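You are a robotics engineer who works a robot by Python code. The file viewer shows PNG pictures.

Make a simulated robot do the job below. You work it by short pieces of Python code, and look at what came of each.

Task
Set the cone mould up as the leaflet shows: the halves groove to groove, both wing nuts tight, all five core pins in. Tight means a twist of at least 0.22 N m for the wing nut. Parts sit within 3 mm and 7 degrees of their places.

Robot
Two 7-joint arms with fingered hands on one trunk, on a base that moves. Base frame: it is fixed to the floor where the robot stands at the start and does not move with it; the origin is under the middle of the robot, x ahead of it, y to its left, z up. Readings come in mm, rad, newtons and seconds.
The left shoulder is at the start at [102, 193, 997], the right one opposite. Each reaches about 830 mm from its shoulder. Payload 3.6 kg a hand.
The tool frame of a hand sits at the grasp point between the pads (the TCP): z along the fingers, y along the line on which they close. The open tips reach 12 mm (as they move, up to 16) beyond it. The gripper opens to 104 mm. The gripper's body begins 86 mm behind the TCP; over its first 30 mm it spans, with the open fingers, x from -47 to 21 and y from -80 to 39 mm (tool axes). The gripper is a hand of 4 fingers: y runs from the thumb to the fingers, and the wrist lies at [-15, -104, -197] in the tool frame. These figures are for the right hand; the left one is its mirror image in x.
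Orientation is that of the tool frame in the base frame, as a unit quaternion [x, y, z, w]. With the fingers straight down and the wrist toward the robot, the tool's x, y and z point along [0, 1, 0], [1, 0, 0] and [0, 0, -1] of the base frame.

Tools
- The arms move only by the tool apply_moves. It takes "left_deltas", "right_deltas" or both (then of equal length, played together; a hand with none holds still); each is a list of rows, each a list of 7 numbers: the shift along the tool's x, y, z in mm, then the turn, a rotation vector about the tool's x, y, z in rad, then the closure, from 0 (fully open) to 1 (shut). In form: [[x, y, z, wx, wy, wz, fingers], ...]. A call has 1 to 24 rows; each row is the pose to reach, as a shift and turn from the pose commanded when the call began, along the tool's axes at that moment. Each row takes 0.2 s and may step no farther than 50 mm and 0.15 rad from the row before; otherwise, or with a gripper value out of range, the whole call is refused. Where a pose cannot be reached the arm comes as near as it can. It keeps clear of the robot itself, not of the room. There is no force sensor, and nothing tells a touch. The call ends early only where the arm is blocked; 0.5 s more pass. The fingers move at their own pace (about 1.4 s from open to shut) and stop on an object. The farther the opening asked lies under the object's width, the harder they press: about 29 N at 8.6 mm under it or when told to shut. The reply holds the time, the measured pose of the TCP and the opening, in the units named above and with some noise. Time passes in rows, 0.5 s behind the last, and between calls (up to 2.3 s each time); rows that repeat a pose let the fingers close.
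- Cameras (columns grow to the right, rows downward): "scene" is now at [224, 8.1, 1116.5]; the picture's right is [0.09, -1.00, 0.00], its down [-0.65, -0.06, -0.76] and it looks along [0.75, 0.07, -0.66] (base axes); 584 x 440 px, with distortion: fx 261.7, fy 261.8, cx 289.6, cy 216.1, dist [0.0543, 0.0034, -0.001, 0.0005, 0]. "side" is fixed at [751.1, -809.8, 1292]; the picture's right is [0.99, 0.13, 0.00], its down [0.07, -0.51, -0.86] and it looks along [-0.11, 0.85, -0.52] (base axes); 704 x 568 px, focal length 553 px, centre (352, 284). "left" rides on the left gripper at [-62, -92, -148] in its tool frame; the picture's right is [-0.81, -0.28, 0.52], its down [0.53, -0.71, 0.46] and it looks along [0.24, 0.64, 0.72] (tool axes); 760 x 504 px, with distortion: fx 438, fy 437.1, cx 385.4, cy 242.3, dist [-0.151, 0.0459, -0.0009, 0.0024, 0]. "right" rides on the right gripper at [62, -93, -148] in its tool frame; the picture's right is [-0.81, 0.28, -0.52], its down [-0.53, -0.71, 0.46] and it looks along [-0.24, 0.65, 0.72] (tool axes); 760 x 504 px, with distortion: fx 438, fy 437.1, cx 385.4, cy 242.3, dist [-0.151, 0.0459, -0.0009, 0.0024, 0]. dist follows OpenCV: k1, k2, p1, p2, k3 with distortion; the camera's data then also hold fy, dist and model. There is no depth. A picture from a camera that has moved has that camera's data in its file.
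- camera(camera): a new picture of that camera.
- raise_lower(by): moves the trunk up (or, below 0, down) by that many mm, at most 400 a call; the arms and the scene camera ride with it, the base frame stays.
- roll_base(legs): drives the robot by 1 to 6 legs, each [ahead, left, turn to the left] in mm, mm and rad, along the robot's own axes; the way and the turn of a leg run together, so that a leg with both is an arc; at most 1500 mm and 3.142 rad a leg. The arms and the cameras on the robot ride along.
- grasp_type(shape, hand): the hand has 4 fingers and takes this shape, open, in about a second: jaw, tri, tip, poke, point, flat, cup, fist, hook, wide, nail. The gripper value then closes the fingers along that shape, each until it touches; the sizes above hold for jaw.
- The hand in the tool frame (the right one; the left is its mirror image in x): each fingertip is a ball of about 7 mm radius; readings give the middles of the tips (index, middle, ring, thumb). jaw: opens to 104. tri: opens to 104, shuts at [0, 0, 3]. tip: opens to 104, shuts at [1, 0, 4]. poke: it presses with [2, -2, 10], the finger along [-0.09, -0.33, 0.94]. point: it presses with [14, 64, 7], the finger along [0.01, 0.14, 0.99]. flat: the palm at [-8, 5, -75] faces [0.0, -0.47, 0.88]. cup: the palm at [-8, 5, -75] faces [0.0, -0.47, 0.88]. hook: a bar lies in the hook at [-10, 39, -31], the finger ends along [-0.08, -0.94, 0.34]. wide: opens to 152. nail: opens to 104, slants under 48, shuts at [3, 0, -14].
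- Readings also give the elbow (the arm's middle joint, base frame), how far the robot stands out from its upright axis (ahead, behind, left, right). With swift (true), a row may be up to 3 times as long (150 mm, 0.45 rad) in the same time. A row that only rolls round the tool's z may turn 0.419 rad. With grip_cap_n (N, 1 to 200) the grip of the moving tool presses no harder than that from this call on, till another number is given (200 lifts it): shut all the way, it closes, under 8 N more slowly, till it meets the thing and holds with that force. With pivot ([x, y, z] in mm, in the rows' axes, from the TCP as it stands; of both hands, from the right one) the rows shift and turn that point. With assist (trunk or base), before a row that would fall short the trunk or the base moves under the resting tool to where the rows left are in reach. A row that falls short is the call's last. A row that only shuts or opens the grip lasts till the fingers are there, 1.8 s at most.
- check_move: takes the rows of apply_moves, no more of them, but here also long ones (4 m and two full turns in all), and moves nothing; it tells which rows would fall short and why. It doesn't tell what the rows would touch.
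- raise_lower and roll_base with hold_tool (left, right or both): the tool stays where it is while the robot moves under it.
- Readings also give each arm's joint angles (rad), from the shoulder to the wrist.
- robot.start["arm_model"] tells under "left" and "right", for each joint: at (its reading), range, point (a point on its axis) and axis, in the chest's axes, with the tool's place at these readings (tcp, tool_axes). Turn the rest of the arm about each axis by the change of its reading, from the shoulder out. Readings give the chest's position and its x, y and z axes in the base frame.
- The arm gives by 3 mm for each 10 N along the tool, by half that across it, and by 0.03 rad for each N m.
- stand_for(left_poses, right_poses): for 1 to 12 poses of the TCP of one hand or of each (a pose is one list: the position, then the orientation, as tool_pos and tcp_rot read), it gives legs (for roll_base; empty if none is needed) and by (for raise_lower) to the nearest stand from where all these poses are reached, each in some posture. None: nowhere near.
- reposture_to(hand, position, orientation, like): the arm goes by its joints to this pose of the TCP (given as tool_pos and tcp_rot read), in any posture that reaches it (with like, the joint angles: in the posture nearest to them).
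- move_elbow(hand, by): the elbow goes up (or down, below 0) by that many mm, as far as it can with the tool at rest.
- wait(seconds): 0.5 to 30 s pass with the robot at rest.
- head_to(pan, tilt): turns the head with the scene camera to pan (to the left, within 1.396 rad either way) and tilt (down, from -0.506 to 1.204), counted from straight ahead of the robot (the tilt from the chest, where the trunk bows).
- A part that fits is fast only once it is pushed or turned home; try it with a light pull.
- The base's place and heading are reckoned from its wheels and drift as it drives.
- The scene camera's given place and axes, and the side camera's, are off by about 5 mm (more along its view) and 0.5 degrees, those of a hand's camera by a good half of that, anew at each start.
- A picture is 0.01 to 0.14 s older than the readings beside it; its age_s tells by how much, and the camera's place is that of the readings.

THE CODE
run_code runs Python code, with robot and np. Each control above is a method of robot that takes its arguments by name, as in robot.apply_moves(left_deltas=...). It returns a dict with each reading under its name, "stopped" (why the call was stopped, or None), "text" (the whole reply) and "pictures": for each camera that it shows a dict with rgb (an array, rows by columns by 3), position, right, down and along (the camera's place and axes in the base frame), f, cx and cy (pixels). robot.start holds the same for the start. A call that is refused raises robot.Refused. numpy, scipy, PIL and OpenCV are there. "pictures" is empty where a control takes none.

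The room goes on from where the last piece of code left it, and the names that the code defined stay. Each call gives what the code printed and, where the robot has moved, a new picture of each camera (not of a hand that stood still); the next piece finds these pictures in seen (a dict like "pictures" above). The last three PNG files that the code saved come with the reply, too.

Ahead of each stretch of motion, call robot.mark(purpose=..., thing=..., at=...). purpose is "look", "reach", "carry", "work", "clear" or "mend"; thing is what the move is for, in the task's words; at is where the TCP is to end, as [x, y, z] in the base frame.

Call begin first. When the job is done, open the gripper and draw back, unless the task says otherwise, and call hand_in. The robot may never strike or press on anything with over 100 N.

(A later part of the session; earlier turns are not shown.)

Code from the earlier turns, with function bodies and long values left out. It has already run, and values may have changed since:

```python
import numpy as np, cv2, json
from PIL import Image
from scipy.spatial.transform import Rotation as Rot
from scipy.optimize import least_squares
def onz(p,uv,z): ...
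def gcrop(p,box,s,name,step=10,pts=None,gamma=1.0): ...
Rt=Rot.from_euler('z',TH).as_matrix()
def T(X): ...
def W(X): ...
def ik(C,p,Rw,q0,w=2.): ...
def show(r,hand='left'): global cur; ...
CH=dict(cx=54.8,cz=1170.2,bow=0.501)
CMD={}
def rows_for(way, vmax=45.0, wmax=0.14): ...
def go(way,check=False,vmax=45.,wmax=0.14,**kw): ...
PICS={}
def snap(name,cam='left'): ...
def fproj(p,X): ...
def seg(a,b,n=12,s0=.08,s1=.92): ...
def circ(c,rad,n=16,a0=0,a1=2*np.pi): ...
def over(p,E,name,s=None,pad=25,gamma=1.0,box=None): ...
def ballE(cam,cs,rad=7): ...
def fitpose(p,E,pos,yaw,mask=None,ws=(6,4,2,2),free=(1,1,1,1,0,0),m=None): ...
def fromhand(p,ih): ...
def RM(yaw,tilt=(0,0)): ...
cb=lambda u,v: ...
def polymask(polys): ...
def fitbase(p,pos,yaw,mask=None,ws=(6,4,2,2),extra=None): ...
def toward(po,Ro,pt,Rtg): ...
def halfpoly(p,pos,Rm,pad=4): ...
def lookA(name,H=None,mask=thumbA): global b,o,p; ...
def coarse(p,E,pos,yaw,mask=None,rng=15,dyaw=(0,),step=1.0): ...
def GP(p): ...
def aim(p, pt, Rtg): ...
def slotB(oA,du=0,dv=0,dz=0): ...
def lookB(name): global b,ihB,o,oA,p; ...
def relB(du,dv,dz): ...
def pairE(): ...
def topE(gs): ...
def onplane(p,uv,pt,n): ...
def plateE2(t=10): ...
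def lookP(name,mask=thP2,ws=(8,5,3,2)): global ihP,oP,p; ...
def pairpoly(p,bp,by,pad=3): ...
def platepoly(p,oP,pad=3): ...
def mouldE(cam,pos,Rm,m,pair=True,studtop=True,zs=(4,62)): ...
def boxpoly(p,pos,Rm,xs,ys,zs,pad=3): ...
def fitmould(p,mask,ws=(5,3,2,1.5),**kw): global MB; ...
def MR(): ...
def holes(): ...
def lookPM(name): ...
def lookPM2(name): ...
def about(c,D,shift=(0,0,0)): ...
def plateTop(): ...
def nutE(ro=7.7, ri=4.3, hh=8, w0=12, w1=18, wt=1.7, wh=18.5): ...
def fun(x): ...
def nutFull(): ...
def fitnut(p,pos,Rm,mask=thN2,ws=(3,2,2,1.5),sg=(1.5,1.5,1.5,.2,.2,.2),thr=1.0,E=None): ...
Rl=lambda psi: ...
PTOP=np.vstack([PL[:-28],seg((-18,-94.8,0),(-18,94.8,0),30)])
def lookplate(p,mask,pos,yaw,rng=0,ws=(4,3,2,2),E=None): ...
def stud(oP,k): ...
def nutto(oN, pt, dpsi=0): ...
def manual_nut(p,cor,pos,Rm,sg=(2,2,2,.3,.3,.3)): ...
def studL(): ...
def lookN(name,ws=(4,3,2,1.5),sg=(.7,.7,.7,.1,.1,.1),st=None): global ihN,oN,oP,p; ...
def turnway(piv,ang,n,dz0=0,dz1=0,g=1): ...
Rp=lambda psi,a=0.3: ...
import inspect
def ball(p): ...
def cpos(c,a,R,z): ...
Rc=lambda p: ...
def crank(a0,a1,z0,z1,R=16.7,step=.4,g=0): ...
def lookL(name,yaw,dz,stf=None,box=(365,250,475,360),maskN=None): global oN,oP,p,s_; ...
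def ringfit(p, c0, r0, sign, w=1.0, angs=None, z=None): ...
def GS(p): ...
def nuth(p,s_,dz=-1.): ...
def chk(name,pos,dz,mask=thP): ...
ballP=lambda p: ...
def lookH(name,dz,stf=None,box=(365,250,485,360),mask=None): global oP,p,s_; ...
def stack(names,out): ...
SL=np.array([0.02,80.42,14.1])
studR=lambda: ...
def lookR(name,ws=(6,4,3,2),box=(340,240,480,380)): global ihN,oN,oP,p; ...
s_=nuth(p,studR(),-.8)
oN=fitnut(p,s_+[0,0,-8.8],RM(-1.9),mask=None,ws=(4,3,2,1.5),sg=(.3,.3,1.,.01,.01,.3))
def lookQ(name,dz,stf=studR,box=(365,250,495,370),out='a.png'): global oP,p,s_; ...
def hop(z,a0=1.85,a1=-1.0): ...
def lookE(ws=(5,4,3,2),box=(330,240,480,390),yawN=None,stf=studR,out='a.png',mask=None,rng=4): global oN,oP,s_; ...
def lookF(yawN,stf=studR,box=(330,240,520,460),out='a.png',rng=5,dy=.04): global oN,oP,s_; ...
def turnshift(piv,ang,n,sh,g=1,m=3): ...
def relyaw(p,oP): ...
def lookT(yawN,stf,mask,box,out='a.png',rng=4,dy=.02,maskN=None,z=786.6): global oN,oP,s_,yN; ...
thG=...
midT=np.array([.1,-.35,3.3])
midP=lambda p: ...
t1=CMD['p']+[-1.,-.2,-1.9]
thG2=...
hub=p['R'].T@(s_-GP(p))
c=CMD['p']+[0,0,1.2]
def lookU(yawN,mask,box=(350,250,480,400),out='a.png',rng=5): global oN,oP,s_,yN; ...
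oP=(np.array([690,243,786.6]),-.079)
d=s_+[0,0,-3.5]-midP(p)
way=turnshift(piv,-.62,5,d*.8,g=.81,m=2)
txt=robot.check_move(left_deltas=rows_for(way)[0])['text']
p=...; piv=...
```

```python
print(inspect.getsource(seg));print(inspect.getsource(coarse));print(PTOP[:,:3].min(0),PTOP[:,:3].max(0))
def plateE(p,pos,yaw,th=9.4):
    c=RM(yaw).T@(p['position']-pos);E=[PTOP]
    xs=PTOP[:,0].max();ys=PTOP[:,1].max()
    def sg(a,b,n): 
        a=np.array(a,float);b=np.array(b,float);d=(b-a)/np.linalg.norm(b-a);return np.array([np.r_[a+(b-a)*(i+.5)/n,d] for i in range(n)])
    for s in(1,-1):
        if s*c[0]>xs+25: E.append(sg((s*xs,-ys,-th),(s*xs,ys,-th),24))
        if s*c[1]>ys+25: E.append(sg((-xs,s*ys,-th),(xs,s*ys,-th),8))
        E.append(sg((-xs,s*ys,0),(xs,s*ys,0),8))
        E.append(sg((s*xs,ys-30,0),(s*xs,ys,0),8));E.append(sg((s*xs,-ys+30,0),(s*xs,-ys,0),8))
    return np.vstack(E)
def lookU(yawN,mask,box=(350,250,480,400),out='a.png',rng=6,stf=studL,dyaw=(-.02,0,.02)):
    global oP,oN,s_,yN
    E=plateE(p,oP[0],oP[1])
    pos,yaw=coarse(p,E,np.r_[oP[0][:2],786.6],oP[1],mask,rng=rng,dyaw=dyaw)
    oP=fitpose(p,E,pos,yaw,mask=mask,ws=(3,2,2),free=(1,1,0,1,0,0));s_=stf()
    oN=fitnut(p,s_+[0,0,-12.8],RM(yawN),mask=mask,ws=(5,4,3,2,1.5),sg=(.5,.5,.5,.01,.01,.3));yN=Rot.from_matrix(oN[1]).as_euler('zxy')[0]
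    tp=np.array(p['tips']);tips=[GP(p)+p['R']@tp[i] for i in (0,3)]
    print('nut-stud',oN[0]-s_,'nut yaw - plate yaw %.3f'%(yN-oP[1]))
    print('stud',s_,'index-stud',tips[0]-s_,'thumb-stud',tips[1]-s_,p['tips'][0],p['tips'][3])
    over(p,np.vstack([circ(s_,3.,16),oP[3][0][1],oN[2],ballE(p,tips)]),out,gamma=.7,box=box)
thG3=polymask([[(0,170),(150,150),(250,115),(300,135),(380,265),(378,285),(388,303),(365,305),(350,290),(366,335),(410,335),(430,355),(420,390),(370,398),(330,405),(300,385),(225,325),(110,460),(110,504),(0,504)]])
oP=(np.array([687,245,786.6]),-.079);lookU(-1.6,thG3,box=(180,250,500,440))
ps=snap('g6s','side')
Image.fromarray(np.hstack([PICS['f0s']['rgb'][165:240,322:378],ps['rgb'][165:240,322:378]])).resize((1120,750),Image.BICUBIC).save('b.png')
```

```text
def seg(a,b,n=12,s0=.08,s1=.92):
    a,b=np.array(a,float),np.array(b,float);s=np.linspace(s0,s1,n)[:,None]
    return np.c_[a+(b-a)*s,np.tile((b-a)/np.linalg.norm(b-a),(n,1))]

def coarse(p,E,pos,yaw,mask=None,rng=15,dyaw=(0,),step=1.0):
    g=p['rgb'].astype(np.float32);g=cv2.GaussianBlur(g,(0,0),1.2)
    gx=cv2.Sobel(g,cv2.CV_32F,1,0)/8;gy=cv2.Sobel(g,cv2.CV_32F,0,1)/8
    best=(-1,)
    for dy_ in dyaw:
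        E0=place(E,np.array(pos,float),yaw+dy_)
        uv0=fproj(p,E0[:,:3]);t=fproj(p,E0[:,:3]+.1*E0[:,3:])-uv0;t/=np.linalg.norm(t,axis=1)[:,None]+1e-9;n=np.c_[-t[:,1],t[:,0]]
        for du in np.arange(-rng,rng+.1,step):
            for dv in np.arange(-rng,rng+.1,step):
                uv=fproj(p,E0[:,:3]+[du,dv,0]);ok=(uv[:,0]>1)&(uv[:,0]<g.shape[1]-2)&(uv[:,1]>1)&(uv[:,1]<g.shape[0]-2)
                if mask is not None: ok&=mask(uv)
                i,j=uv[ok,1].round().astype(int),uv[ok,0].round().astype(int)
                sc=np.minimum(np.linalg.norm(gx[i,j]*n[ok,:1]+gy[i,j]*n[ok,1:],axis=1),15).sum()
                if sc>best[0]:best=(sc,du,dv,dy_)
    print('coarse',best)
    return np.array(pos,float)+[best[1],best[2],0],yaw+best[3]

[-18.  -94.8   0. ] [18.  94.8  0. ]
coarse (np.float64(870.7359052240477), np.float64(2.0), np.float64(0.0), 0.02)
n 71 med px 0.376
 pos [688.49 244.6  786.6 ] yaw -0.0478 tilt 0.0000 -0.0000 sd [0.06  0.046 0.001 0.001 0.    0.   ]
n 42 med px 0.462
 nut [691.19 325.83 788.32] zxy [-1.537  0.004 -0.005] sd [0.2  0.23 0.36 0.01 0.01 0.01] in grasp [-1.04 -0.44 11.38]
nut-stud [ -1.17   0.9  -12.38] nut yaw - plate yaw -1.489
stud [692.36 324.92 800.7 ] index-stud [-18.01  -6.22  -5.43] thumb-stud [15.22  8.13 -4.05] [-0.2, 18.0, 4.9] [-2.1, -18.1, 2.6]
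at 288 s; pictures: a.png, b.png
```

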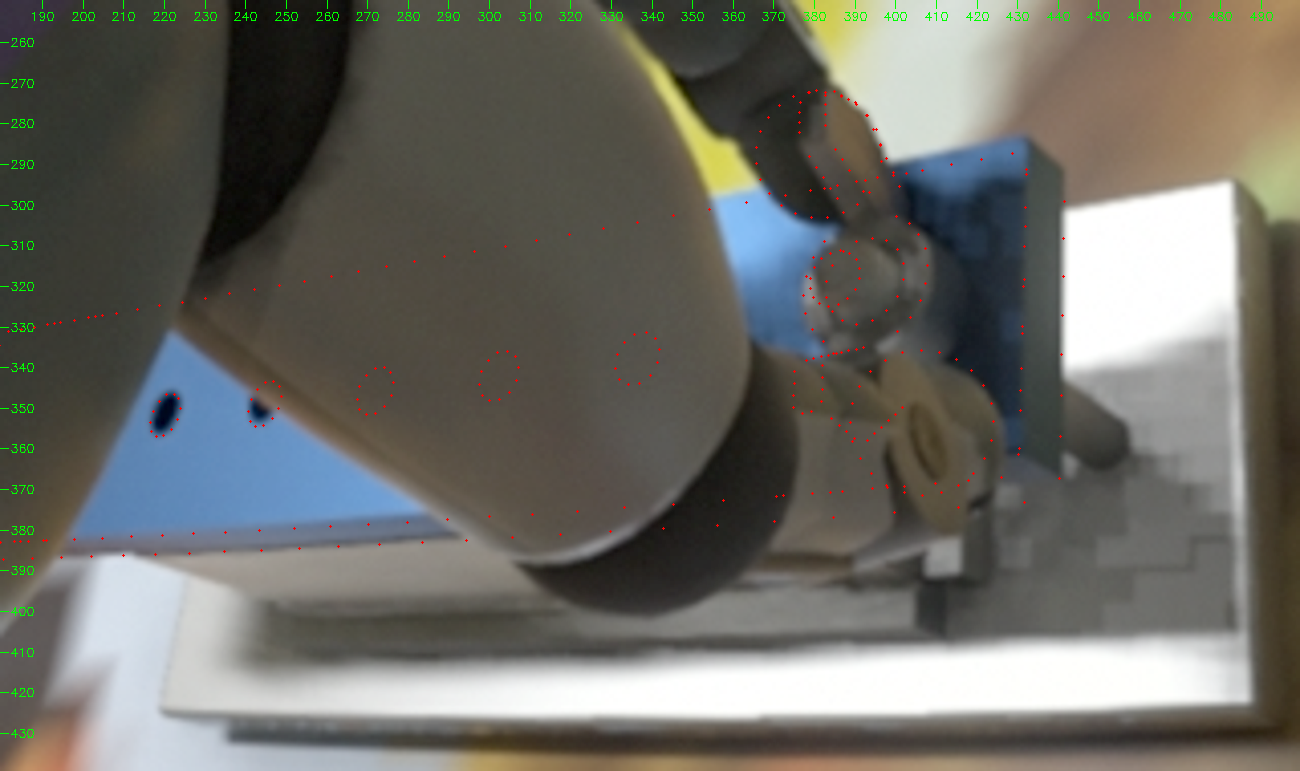

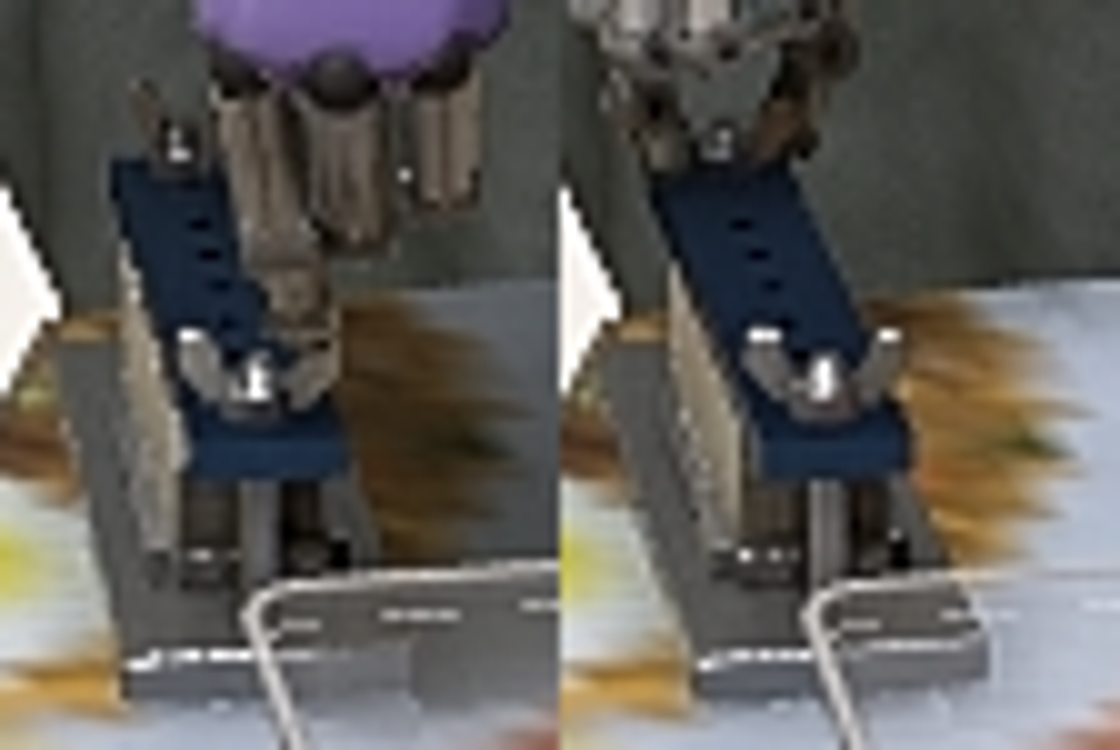

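```python
d=(oN[0]+[0,0,12.8-3.5])-midP(p);print(d)
way=turnshift(piv,-.5,4,d*.6,g=.81,m=2)
txt=robot.check_move(left_deltas=rows_for(way)[0])['text'];print(txt)
if 'every row is in reach' in txt:
    r=go(way);piv=piv+d*.6
    p=snap('g7');lookU(-1.9,thG3,box=(300,230,500,420),rng=4,dyaw=(-.04,-.02,0,.02));print([l for l in r['text'].split('\n') if 'allow' in l])
```

```text
[-0.5   1.01  1.22]
every row is in reach
left fingertips at the last pose, as now bent (base frame): [[530.0, 535.0, 795.0], [553.0, 532.0, 846.0], [560.0, 515.0, 854.0], [565.0, 543.0, 795.0]]
t 289.2 stop None T [693.72 323.99 797.8 ] rpy [ 0.005 -0.025  2.992] open 21.3 elb [ 566.  418. 1113.] q [ 1.93  0.73 -1.94  1.01  2.02 -1.73 -2.73] base [139.6 166.8] -0.001 chest [135.6, 200.4, 1168.1]
  meas-cmd [-1.7  -3.96 -0.02] [-0.0041  0.0053 -0.0006]
coarse (np.float64(1384.0018849472829), np.float64(-1.0), np.float64(4.0), 0)
n 99 med px 0.439
 pos [686.95 249.66 786.6 ] yaw -0.0479 tilt 0.0000 -0.0000 sd [0.037 0.081 0.001 0.001 0.    0.   ]
n 63 med px 0.367
 nut [691.22 331.93 787.15] zxy [-1.583  0.01  -0.009] sd [0.26 0.1  0.37 0.01 0.01 0.  ] in grasp [-6.65  0.01 12.4 ]
nut-stud [  0.4    1.94 -13.55] nut yaw - plate yaw -1.535
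stud [690.82 329.99 800.7 ] index-stud [-18.15  -1.76  -5.58] thumb-stud [16.23 -8.13 -4.24] [-0.2, 18.0, 4.9] [1.0, -16.9, 2.7]
["left joints allow a turn about the tool's z of: [0.349, -2.269]"]
at 289 s; pictures: scene, left, side, a.png
```

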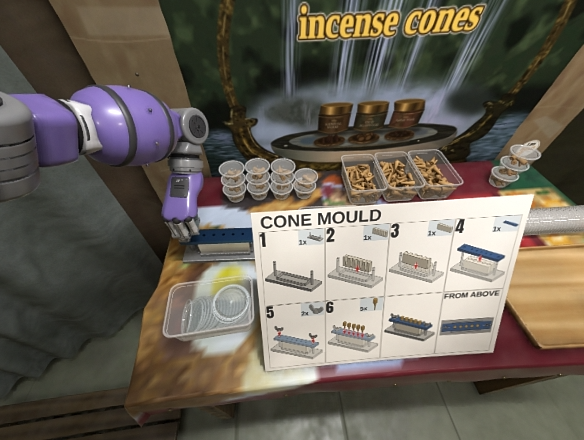

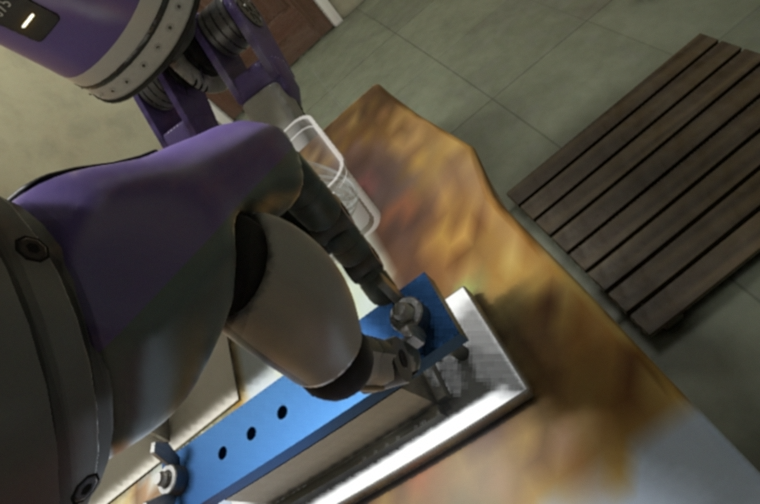

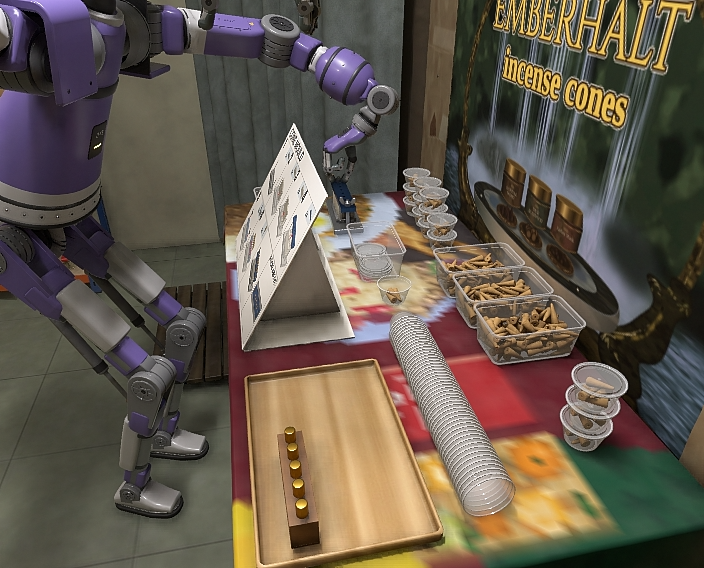

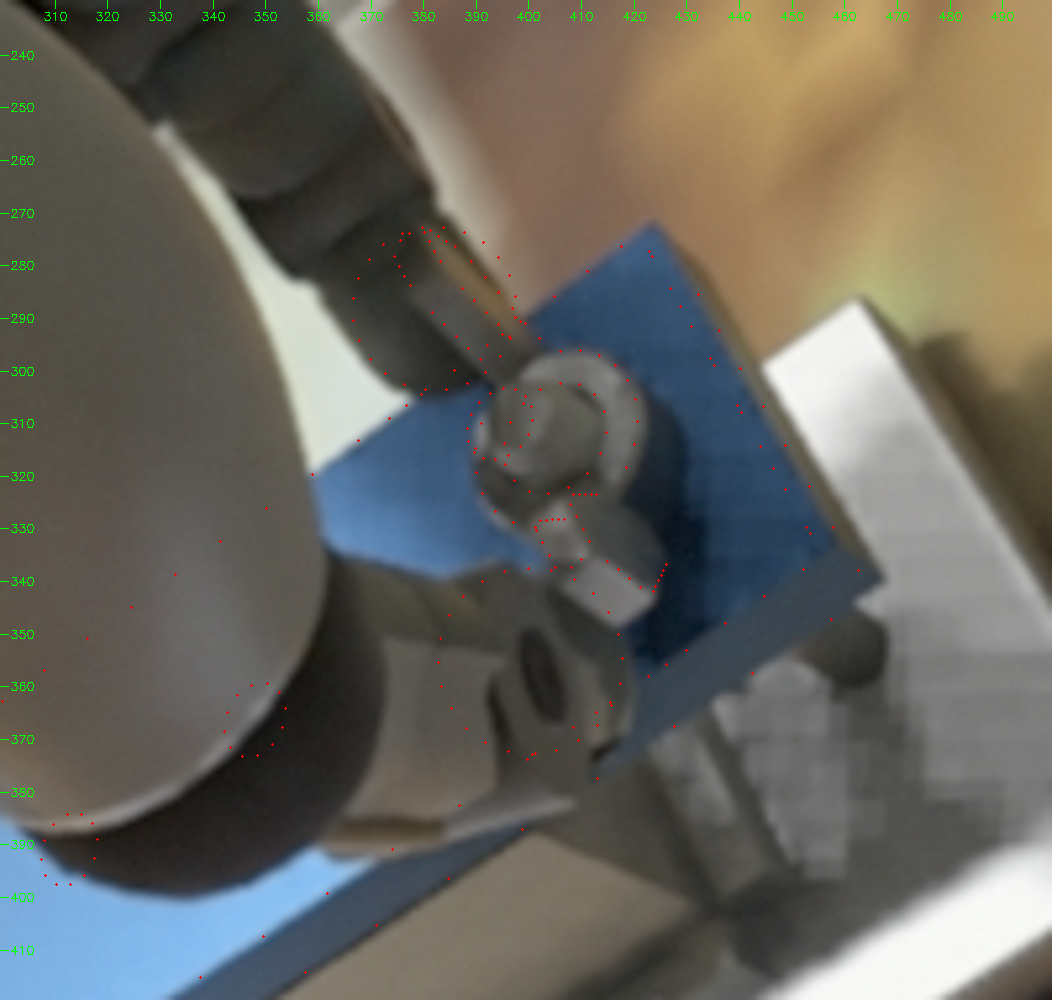

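```python
sL=np.array([693.,330.,800.7]);pyaw=-.048;yawL=-1.583
wa=yawL-np.pi/2;wd=np.array([np.cos(wa),np.sin(wa),0]);push=np.array([np.sin(wa),-np.cos(wa),0]);ev=np.array([-np.sin(pyaw),np.cos(pyaw),0]);print(wd,push)
pW=sL+14.3*wd-7.2*push+[0,0,-14.1+11.5]
dq=np.array([np.cos(1.40),np.sin(1.40),0])
t=(14.4+5.2-(pW-sL)@ev)/(dq@ev);pE=pW+t*dq;pE[2]=786.6-4.0
print(pW-sL,pE-sL,t,np.arctan2(pW[2]-pE[2],t),np.linalg.norm(pW-pE))
cQ=(pW+pE)/2
for nm,Rq in (('index on wing',Rp(1.4-np.pi,-.48)),('thumb on wing',Rp(1.4,.48))):
    w1=(CMD['p']+[0,0,35],CMD['R'],.7,1)
    for way in ([w1,(cQ+[0,0,45],Rq,.7),(cQ,Rq,.7)],):
        rows=rows_for(way,vmax=100,wmax=.3)[0];print(nm,len(rows),robot.check_move(left_deltas=rows)['text'])
```

```text
[-1.    0.01  0.  ] [0.01 1.   0.  ]
[-14.39  -7.02  -2.6 ] [ -9.71  20.09 -18.1 ] 27.514348734874208 0.5130291746680716 31.579888953323987
index on wing 8 every row is in reach
left fingertips at the last pose, as now bent (base frame): [[533.0, 525.0, 795.0], [534.0, 568.0, 832.0], [550.0, 577.0, 837.0], [529.0, 555.0, 780.0]]
thumb on wing 8 left hand would fall short: row 4, 5, 6, 7, 8 (row 4: joint 7 at its end (1 is at the shoulder); short by 3.0 mm and 0.262 rad; another posture of the arm reaches the last pose; with assist the robot looks for a place from which the rows are in reach)
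left fingertips at the last pose, as now bent (base frame): [[528.0, 555.0, 779.0], [520.0, 559.0, 835.0], [503.0, 557.0, 844.0], [532.0, 525.0, 796.0]]
at 289 s; pictures: scene, side
```

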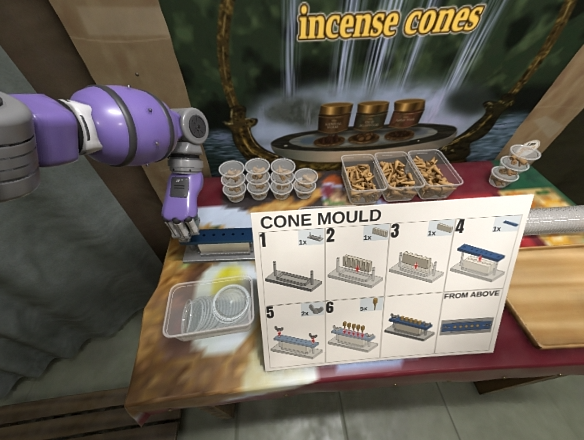

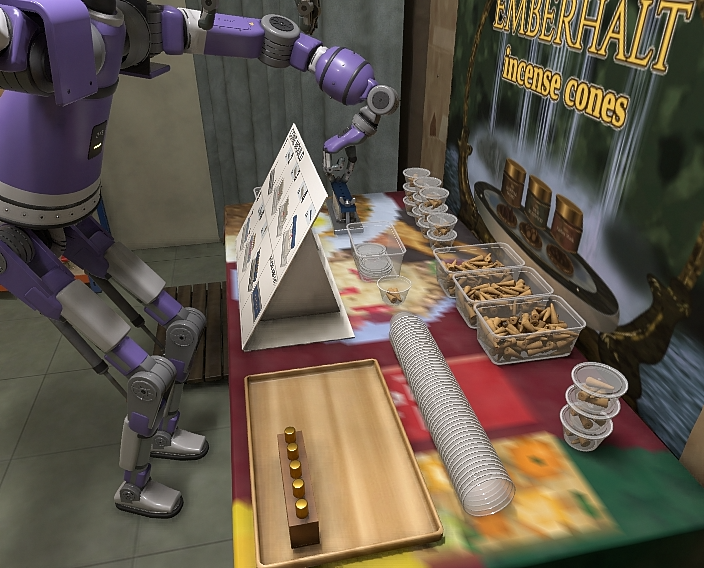

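```python
ps=PICS['g6s']
print('curtain foot',[onz(ps,x,0).round() for x in [(120,248),(170,245),(215,242)]])
print('post',onz(ps,(412,192),722).round(),onz(ps,(230,207),722).round(),onz(ps,(400,192),722).round())
print(CH)
C=(T(cur['chest position']),Rt.T@np.array(cur['chest axes']).T)
q=np.array(cur['left_joint angles']);RQ=Rp(1.4-np.pi,-.48)
for s in np.linspace(0,1,6):
    Ri=CMD['R']@Rot.from_rotvec(Rot.from_matrix(CMD['R'].T@RQ).as_rotvec()*s).as_matrix()
    q,e,pts=ik(C,cQ+[0,0,45*(s<1)],Ri,q);print(q,round(e,1),pts[3].round(),pts[5].round())
```

```text
curtain foot [array([-206., 1671.,    0.]), array([  40., 1654.,   -0.]), array([ 265., 1643.,   -0.])]
post [894. 362. 722.] [401. 357. 722.] [862. 368. 722.]
{'cx': 54.8, 'cz': 1170.2, 'bow': 0.501}
[ 2.03  0.85 -1.94  1.2   2.01 -1.77 -2.65] 0.0 [ 559.  450. 1137.] [ 786.  306. 1031.]
[ 1.95  0.87 -1.86  1.05  2.18 -1.78 -2.54] 0.0 [ 554.  457. 1123.] [ 804.  352. 1021.]
[ 1.89  0.92 -1.81  0.96  2.36 -1.75 -2.42] 0.0 [ 546.  470. 1113.] [ 807.  401. 1009.]
[ 1.83  1.   -1.78  0.96  2.53 -1.66 -2.27] 0.0 [ 531.  493. 1106.] [794. 448. 994.]
[ 1.76  1.11 -1.75  1.04  2.71 -1.5  -2.14] 0.0 [ 508.  522. 1104.] [766. 487. 977.]
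[ 1.49  1.15 -1.57  1.05  2.85 -1.3  -2.1 ] 0.0 [ 485.  537. 1074.] [727. 515. 917.]
at 289 s; pictures: none, as the robot has not moved
```

```python
RQ=Rp(-1.69,-.48)
a=CMD['p'].copy();R0_=CMD['R']
robot.mark(purpose='reach',thing='left wing nut',at=list(W(cQ)))
r=go([(a+[0,-3,1],R0_,.62,1),(a+[0,-3,5],R0_,.62,1)])
p=snap('g8');thG4=polymask([[(0,170),(150,150),(250,115),(300,135),(385,255),(392,285),(365,292),(350,290),(366,345),(420,355),(440,380),(420,410),(370,415),(330,415),(300,395),(225,325),(110,460),(110,504),(0,504)]])
lookU(-1.58,thG4,box=(300,230,500,420),rng=4,out='b.png')
way=[(a+[0,-3,36],Rot.from_euler('z',.12).as_matrix()@R0_,.64,2),(cQ+[1,0,42],RQ,.69)]
r=go(way)
p=snap('h0');print(p['tips'])
Image.fromarray(p['rgb']).resize((1520,1008),Image.BICUBIC).save('a.png')
```

```text
t 290.1 stop None T [694.63 325.68 804.  ] rpy [ 0.002 -0.024  2.993] open 39.5 elb [ 568.  422. 1118.] q [ 1.95  0.74 -1.94  1.03  2.01 -1.74 -2.72] base [139.64 166.89] -0.001 chest [133.5, 200.2, 1167.2]
  meas-cmd [-0.79  0.73  1.18] [-0.0013  0.0046 -0.0006]
coarse (np.float64(1814.466320391541), np.float64(0.0), np.float64(1.0), 0)
n 130 med px 0.264
 pos [686.2  250.16 786.6 ] yaw -0.0506 tilt -0.0000 0.0000 sd [0.031 0.041 0.001 0.001 0.    0.   ]
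n 69 med px 0.262
 nut [691.14 330.86 787.92] zxy [-1.59   0.011 -0.001] sd [0.25 0.1  0.36 0.01 0.01 0.  ] in grasp [-5.28 -0.58 17.43]
nut-stud [  0.85   0.39 -12.78] nut yaw - plate yaw -1.539
stud [690.29 330.47 800.7 ] index-stud [-28.    -0.89   1.26] thumb-stud [27.22 -8.97  1.1 ] [0.3, 28.1, 4.1] [0.1, -27.7, 2.9]
t 293.3 stop None T [679.98 336.84 832.  ] rpy [-0.003 -0.481 -1.691] open 31.2 elb [ 464.  559. 1093.] q [ 1.44  1.26 -1.4   1.21  2.77 -1.24 -1.95] base [139.6 166.8] -0.001 chest [133.5, 202.1, 1169.8]
  meas-cmd [-1.97  0.3  -0.35] [-0.001   0.0031 -0.0028]
[[0.0, 22.8, 4.3], [7.4, -4.2, -48.5], [25.1, -6.3, -55.4], [-1.1, -24.6, 2.1]]
at 293 s; pictures: scene, left, side, b.png, a.png
```

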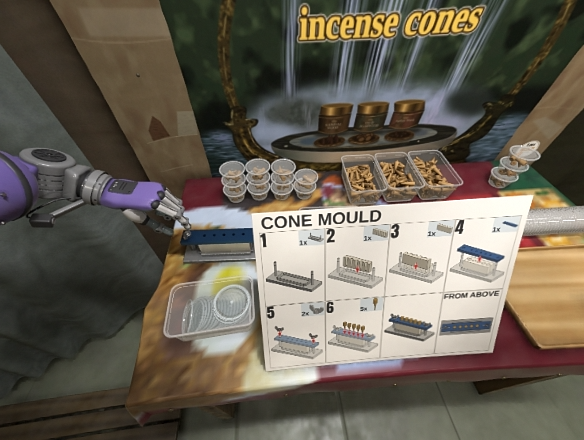

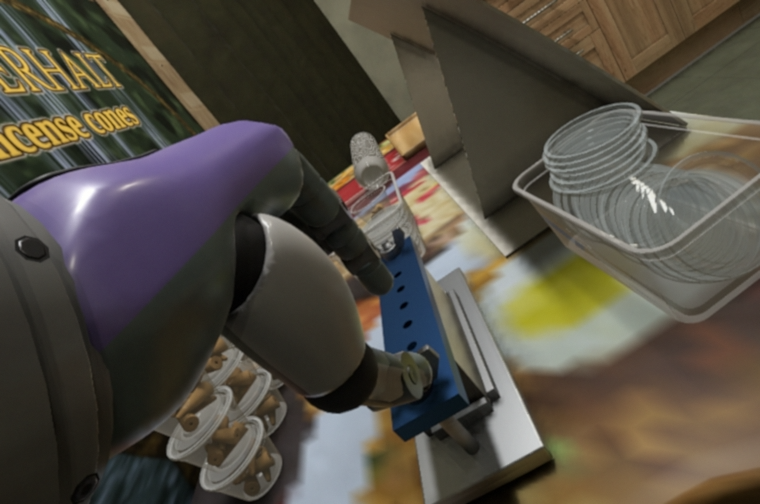

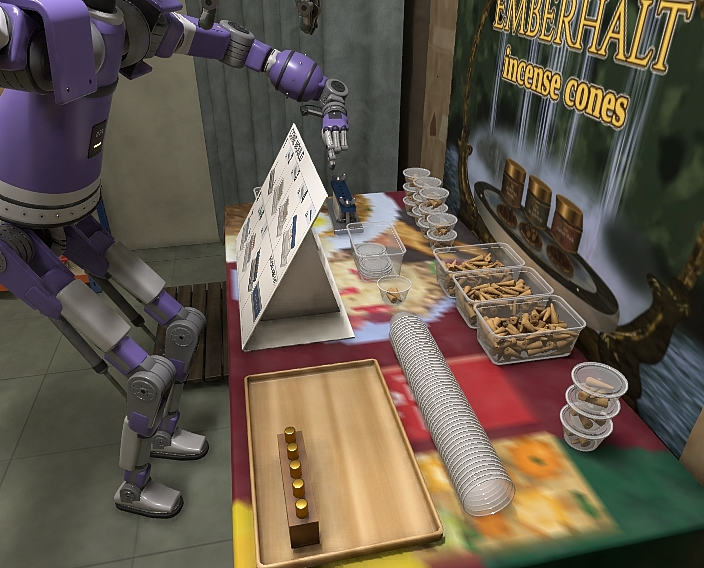

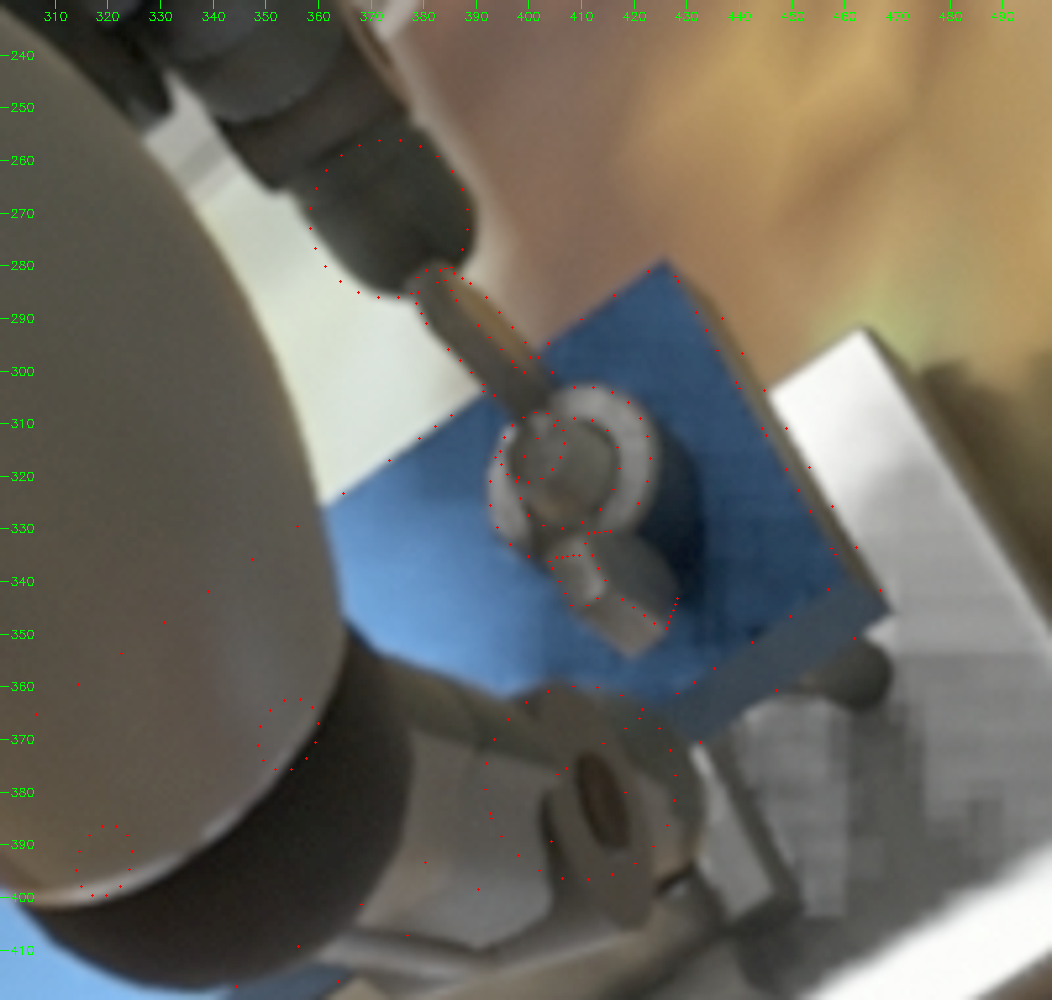

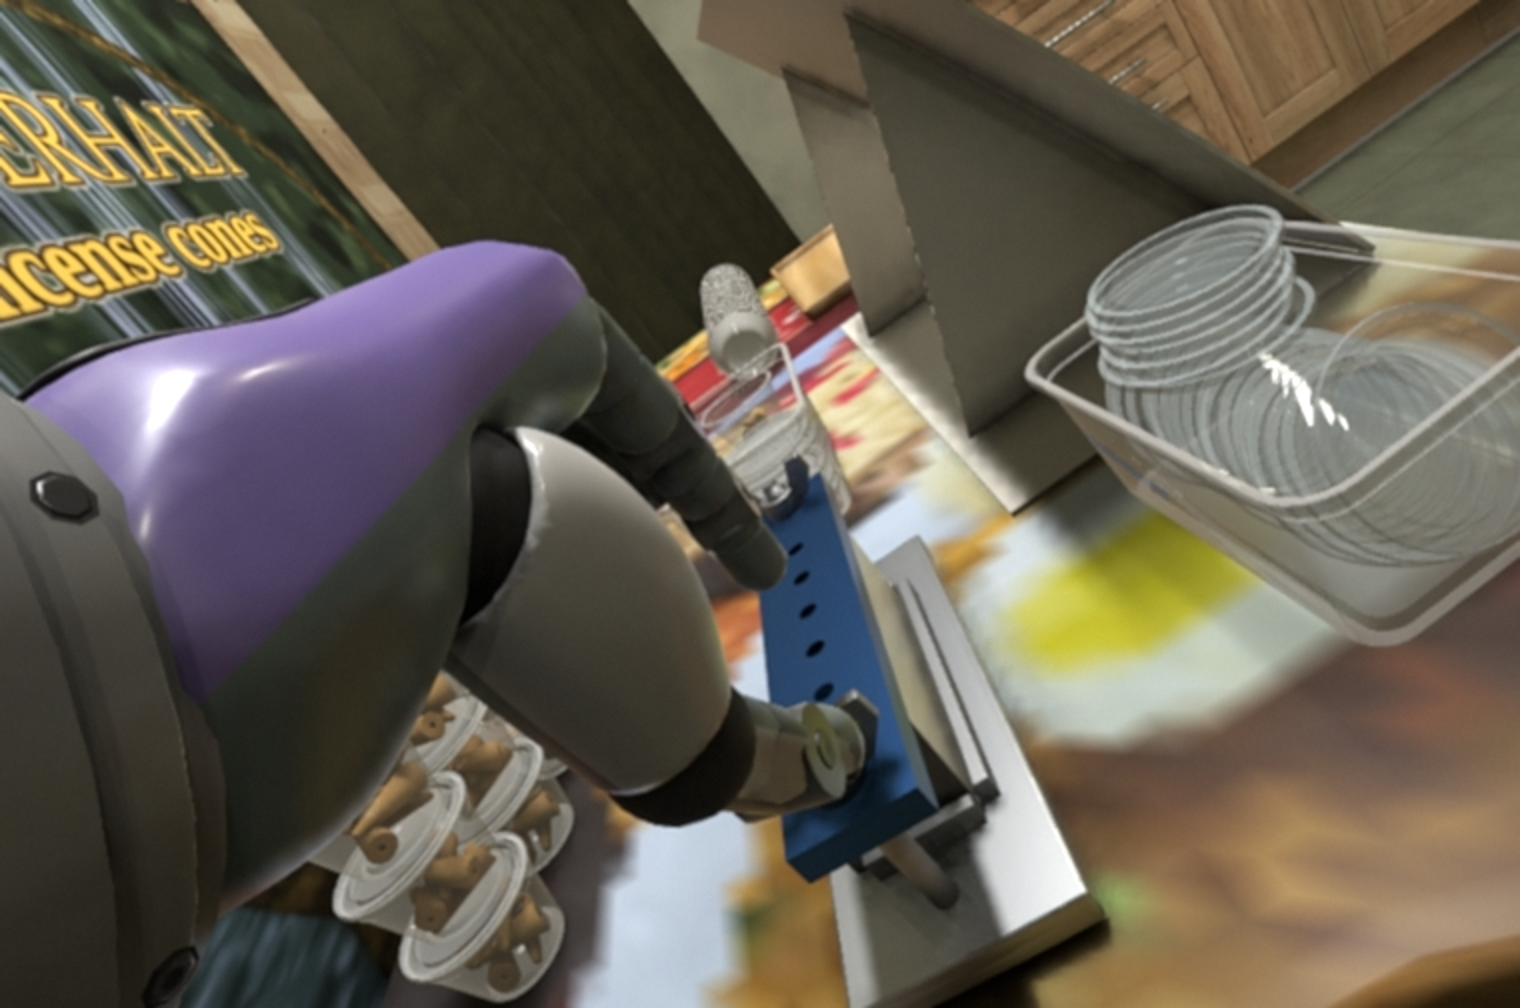

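```python
thV=polymask([[(0,170),(150,150),(250,115),(300,135),(380,255),(396,280),(385,298),(362,290),(368,345),(425,345),(438,370),(425,400),(385,412),(330,415),(110,460),(110,504),(0,504)],[(375,225),(408,225),(408,262),(375,262)]])
def lookV(yawN,mask,box,out='a.png',rng=5,z=786.6):
    global oP,oN,s_,yN
    E=plateE(p,oP[0],oP[1])
    pos,yaw=coarse(p,E,np.r_[oP[0][:2],z],oP[1],mask,rng=rng,dyaw=(-.02,0,.02))
    oP=fitpose(p,E,pos,yaw,mask=mask,ws=(3,3,2,2,1.5));s_=studL()
    oN=fitnut(p,s_+[0,0,-12.8],RM(yawN),mask=mask,ws=(4,3,2,1.5),sg=(.5,.5,.5,.01,.01,.1));yN=Rot.from_matrix(oN[1]).as_euler('zxy')[0]
    tp=np.array(p['tips']);tips=[GP(p)+p['R']@tp[i] for i in (0,3)]
    print('nut-stud',oN[0]-s_,'nut yaw - plate yaw %.3f'%(yN-oP[1]))
    print('stud',s_,'index-stud',tips[0]-s_,'thumb-stud',tips[1]-s_,p['tips'][0],p['tips'][3])
    over(p,np.vstack([circ(s_,3.,16),oP[3][0][1],oN[2],ballE(p,tips)]),out,gamma=.7,box=box)
oP=(np.array([688.5,248,786.6]),-.05);lookV(-1.59,thV,(350,220,520,460))
midT=np.array([-.9,0,3.3])
dQ=np.array([-12.6,6.5,-10.2])
t1=CMD['p']+(s_+dQ-midP(p));print(t1-CMD['p'])
r=go([(t1+[0,1,22],RQ,.69,1),(t1+[0,1,9],RQ,.69,2)])
p=snap('h1');lookV(-1.59,thV,(350,220,520,420),out='b.png',rng=3)
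```

```text
coarse (np.float64(2120.7281776044074), np.float64(-2.0), np.float64(0.0), 0)
n 149 med px 0.214
 pos [686.24 249.44 787.41] yaw -0.0497 tilt -0.0000 0.0000 sd [0.056 0.204 0.154 0.001 0.    0.   ]
n 11 med px 0.204
 nut [690.74 329.62 788.98] zxy [-1.663  0.001 -0.003] sd [0.26 0.47 0.41 0.01 0.01 0.04] in grasp [ 14.04 -17.22  41.32]
nut-stud [  0.49  -0.14 -12.53] nut yaw - plate yaw -1.613
stud [690.25 329.76 801.51] index-stud [-15.52 -16.65  38.86] thumb-stud [-11.43  26.2   18.87] [0.0, 22.8, 4.3] [-1.1, -24.6, 2.1]
[  1.33   2.52 -39.39]
t 294.3 stop None T [681.87 338.3  802.4 ] rpy [-0.003 -0.483 -1.693] open 31.1 elb [ 465.  547. 1065.] q [ 1.29  1.19 -1.24  1.11  2.72 -1.28 -1.98] base [139.6 166.8] -0.001 chest [134.2, 202.0, 1167.7]
  meas-cmd [-1.41 -1.75  0.44] [-0.003   0.0031 -0.0048]
coarse (np.float64(953.0603903800537), np.float64(3.0), np.float64(-1.0), 0)
n 67 med px 0.23
 pos [689.17 247.77 786.35] yaw -0.0478 tilt -0.0000 0.0000 sd [0.144 0.927 0.42  0.001 0.    0.   ]
n 39 med px 0.311
 nut [693.92 328.74 787.23] zxy [-1.569 -0.001  0.013] sd [0.14 0.41 0.24 0.01 0.01 0.02] in grasp [15.09 -0.78 17.86]
nut-stud [  0.89   0.64 -13.23] nut yaw - plate yaw -1.521
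stud [693.03 328.09 800.45] index-stud [-15.82 -11.96   9.78] thumb-stud [-11.65  30.84 -10.3 ] [0.0, 22.8, 4.3] [-1.1, -24.6, 2.1]
at 294 s; pictures: scene, left, side, a.png, b.png
```

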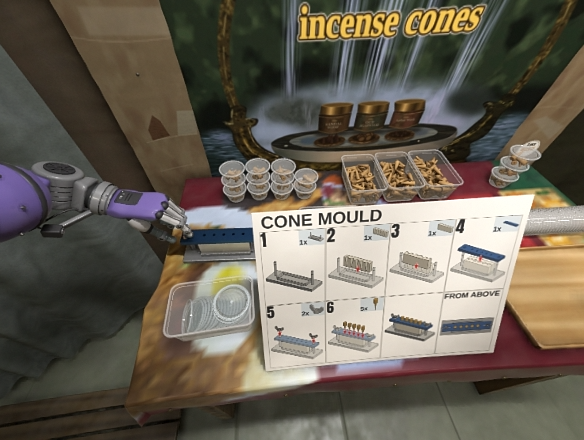

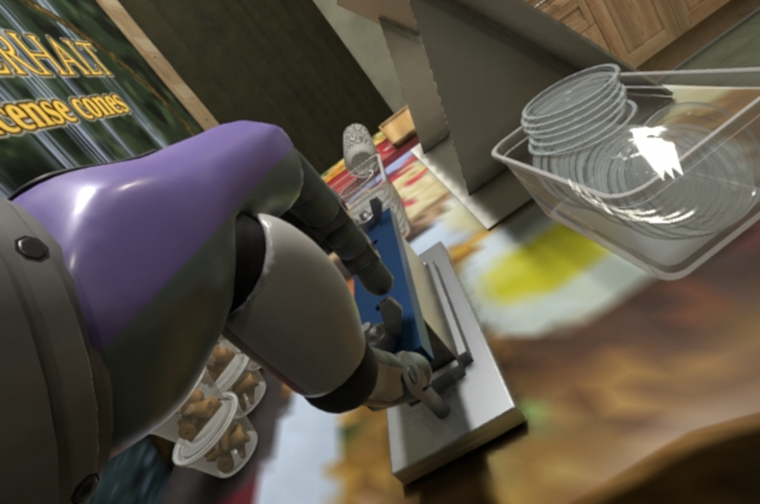

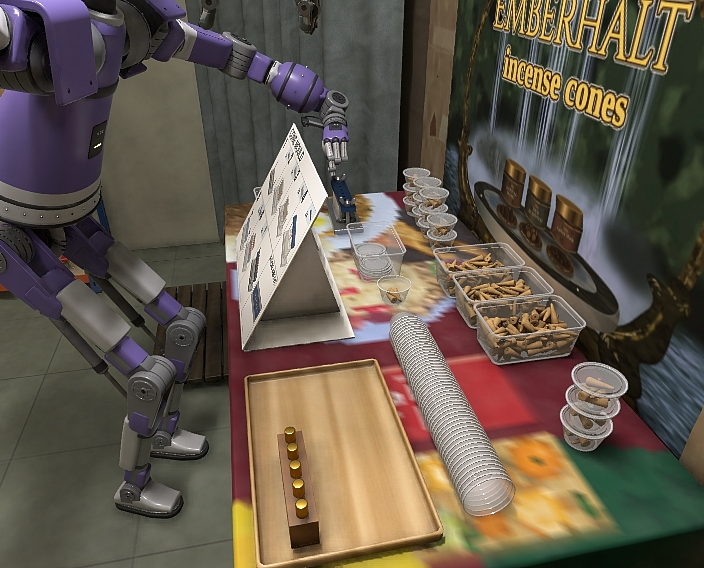

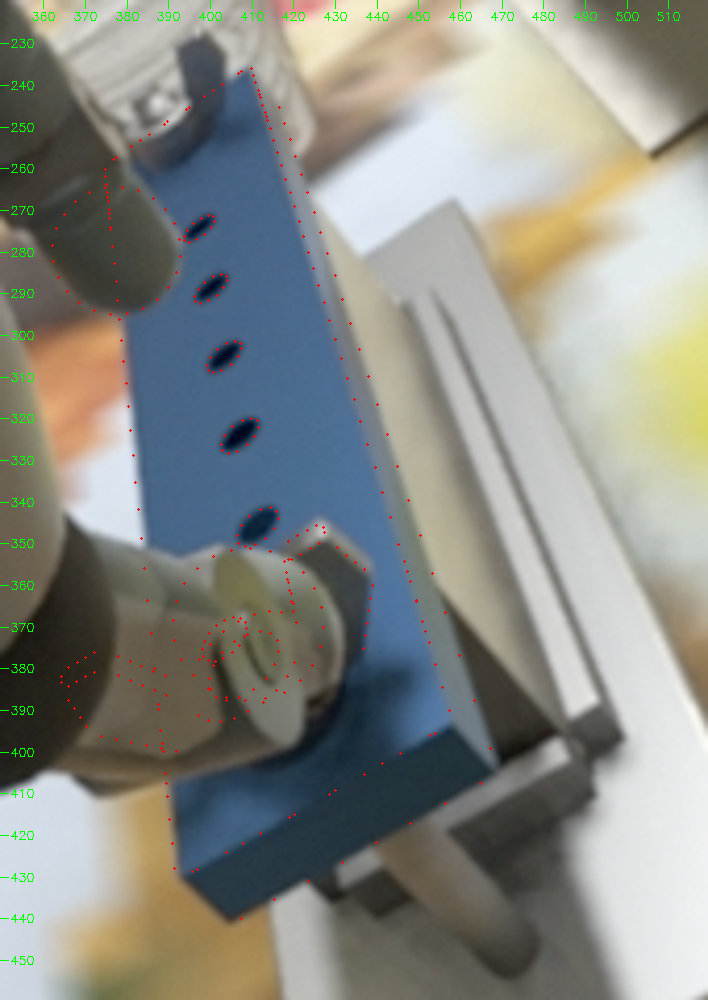

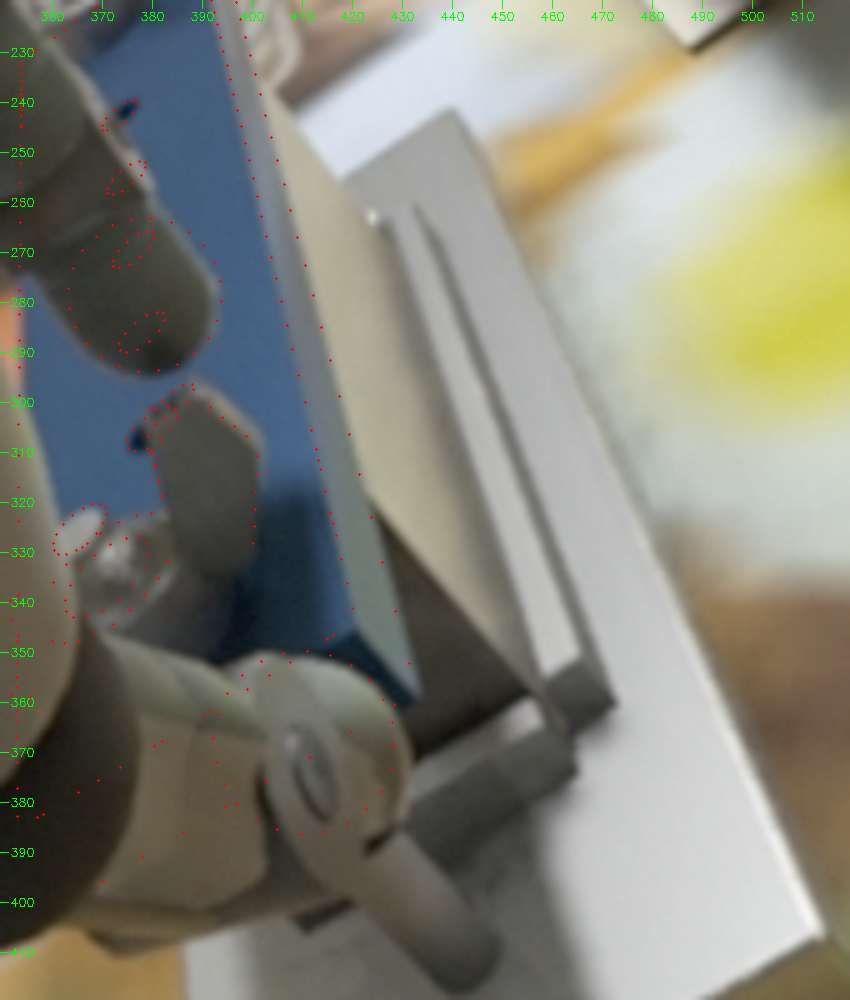

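```python
def pnp(p,cor,pos,yaw):
    X=np.array([c[0] for c in cor],float);U=np.array([c[1] for c in cor],float)
    s=least_squares(lambda x:np.r_[(fproj(p,X@RM(yaw+x[3]).T+pos+x[:3])-U).ravel(),x[3]/.002],np.zeros(4));print(s.fun.round(1),np.sqrt(np.diag(np.linalg.inv(s.jac.T@s.jac)))*.5)
    return pos+s.x[:3],yaw+s.x[3]
o=pnp(p,[((-18,94.8,0),(420.5,345.3)),((-18,94.8,-9.4),(433.3,359.7)),((0,44,0),(377.3,307.5)),((0,-44,0),(374.6,241.3))],oP[0],-.049)
s2=o[0]+RM(o[1])@SL;print(o,s2)
tp=np.array(p['tips']);print([GP(p)+p['R']@tp[i]-s2 for i in (0,3)],midP(p)-s2)
```

```text
[-0.   0.5 -0.4  0.4  1.7 -1.6 -1.7  0.7 -0.2] [0.27 1.01 0.63 0.  ]
(array([688.58, 252.07, 788.51]), np.float64(-0.049390227879218485)) [692.57 332.39 802.61]
[array([-15.36, -16.26,   7.62]), array([-11.19,  26.55, -12.46])] [-13.73   4.35  -2.09]
at 294 s; pictures: none, as the robot has not moved
```

```python
t1=CMD['p']+[.9,0,-9.3]
robot.mark(purpose='work',thing='left wing nut',at=list(W(t1)))
r=go([(t1,RQ,.69,2),(t1,RQ,1.,1)],grip_cap_n=28)
p=snap('h2');print(p['tips'])
tp=np.array(p['tips']);tips=[GP(p)+p['R']@tp[i] for i in (0,3)];print([t-np.array([692.7,330,800.7]) for t in tips])
gcrop(p,(340,240,460,390),7,'x1.png',gamma=.6);gcrop(PICS['h1'],(340,240,460,390),7,'x2.png',gamma=.6);stack(['x2.png','x1.png'],'a.png')
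ph=snap('h2h','scene');gcrop(ph,(155,205,225,265),14,'b.png',gamma=.8)
ps=snap('h2s','side');gcrop(ps,(315,150,365,200),18,'c.png',gamma=.7)
```

```text
t 297.8 stop None T [684.46 340.25 796.3 ] rpy [-0.001 -0.485 -1.694] open 5.8 elb [ 468.  545. 1056.] q [ 1.24  1.16 -1.17  1.07  2.68 -1.3  -1.98] base [139.6 166.8] -0.001 chest [133.5, 201.7, 1169.3]
  meas-cmd [0.28 0.2  3.64] [-0.0053  0.0016 -0.0044]
[[-0.7, 10.6, 4.3], [9.8, -2.3, -55.7], [24.6, -5.9, -63.2], [-1.5, 2.9, -0.9]]
[array([-13.37,  -2.85,  -1.48]), array([-13.02,   6.41,  -0.48])]
at 298 s; pictures: scene, left, side, a.png, b.png, c.png
```

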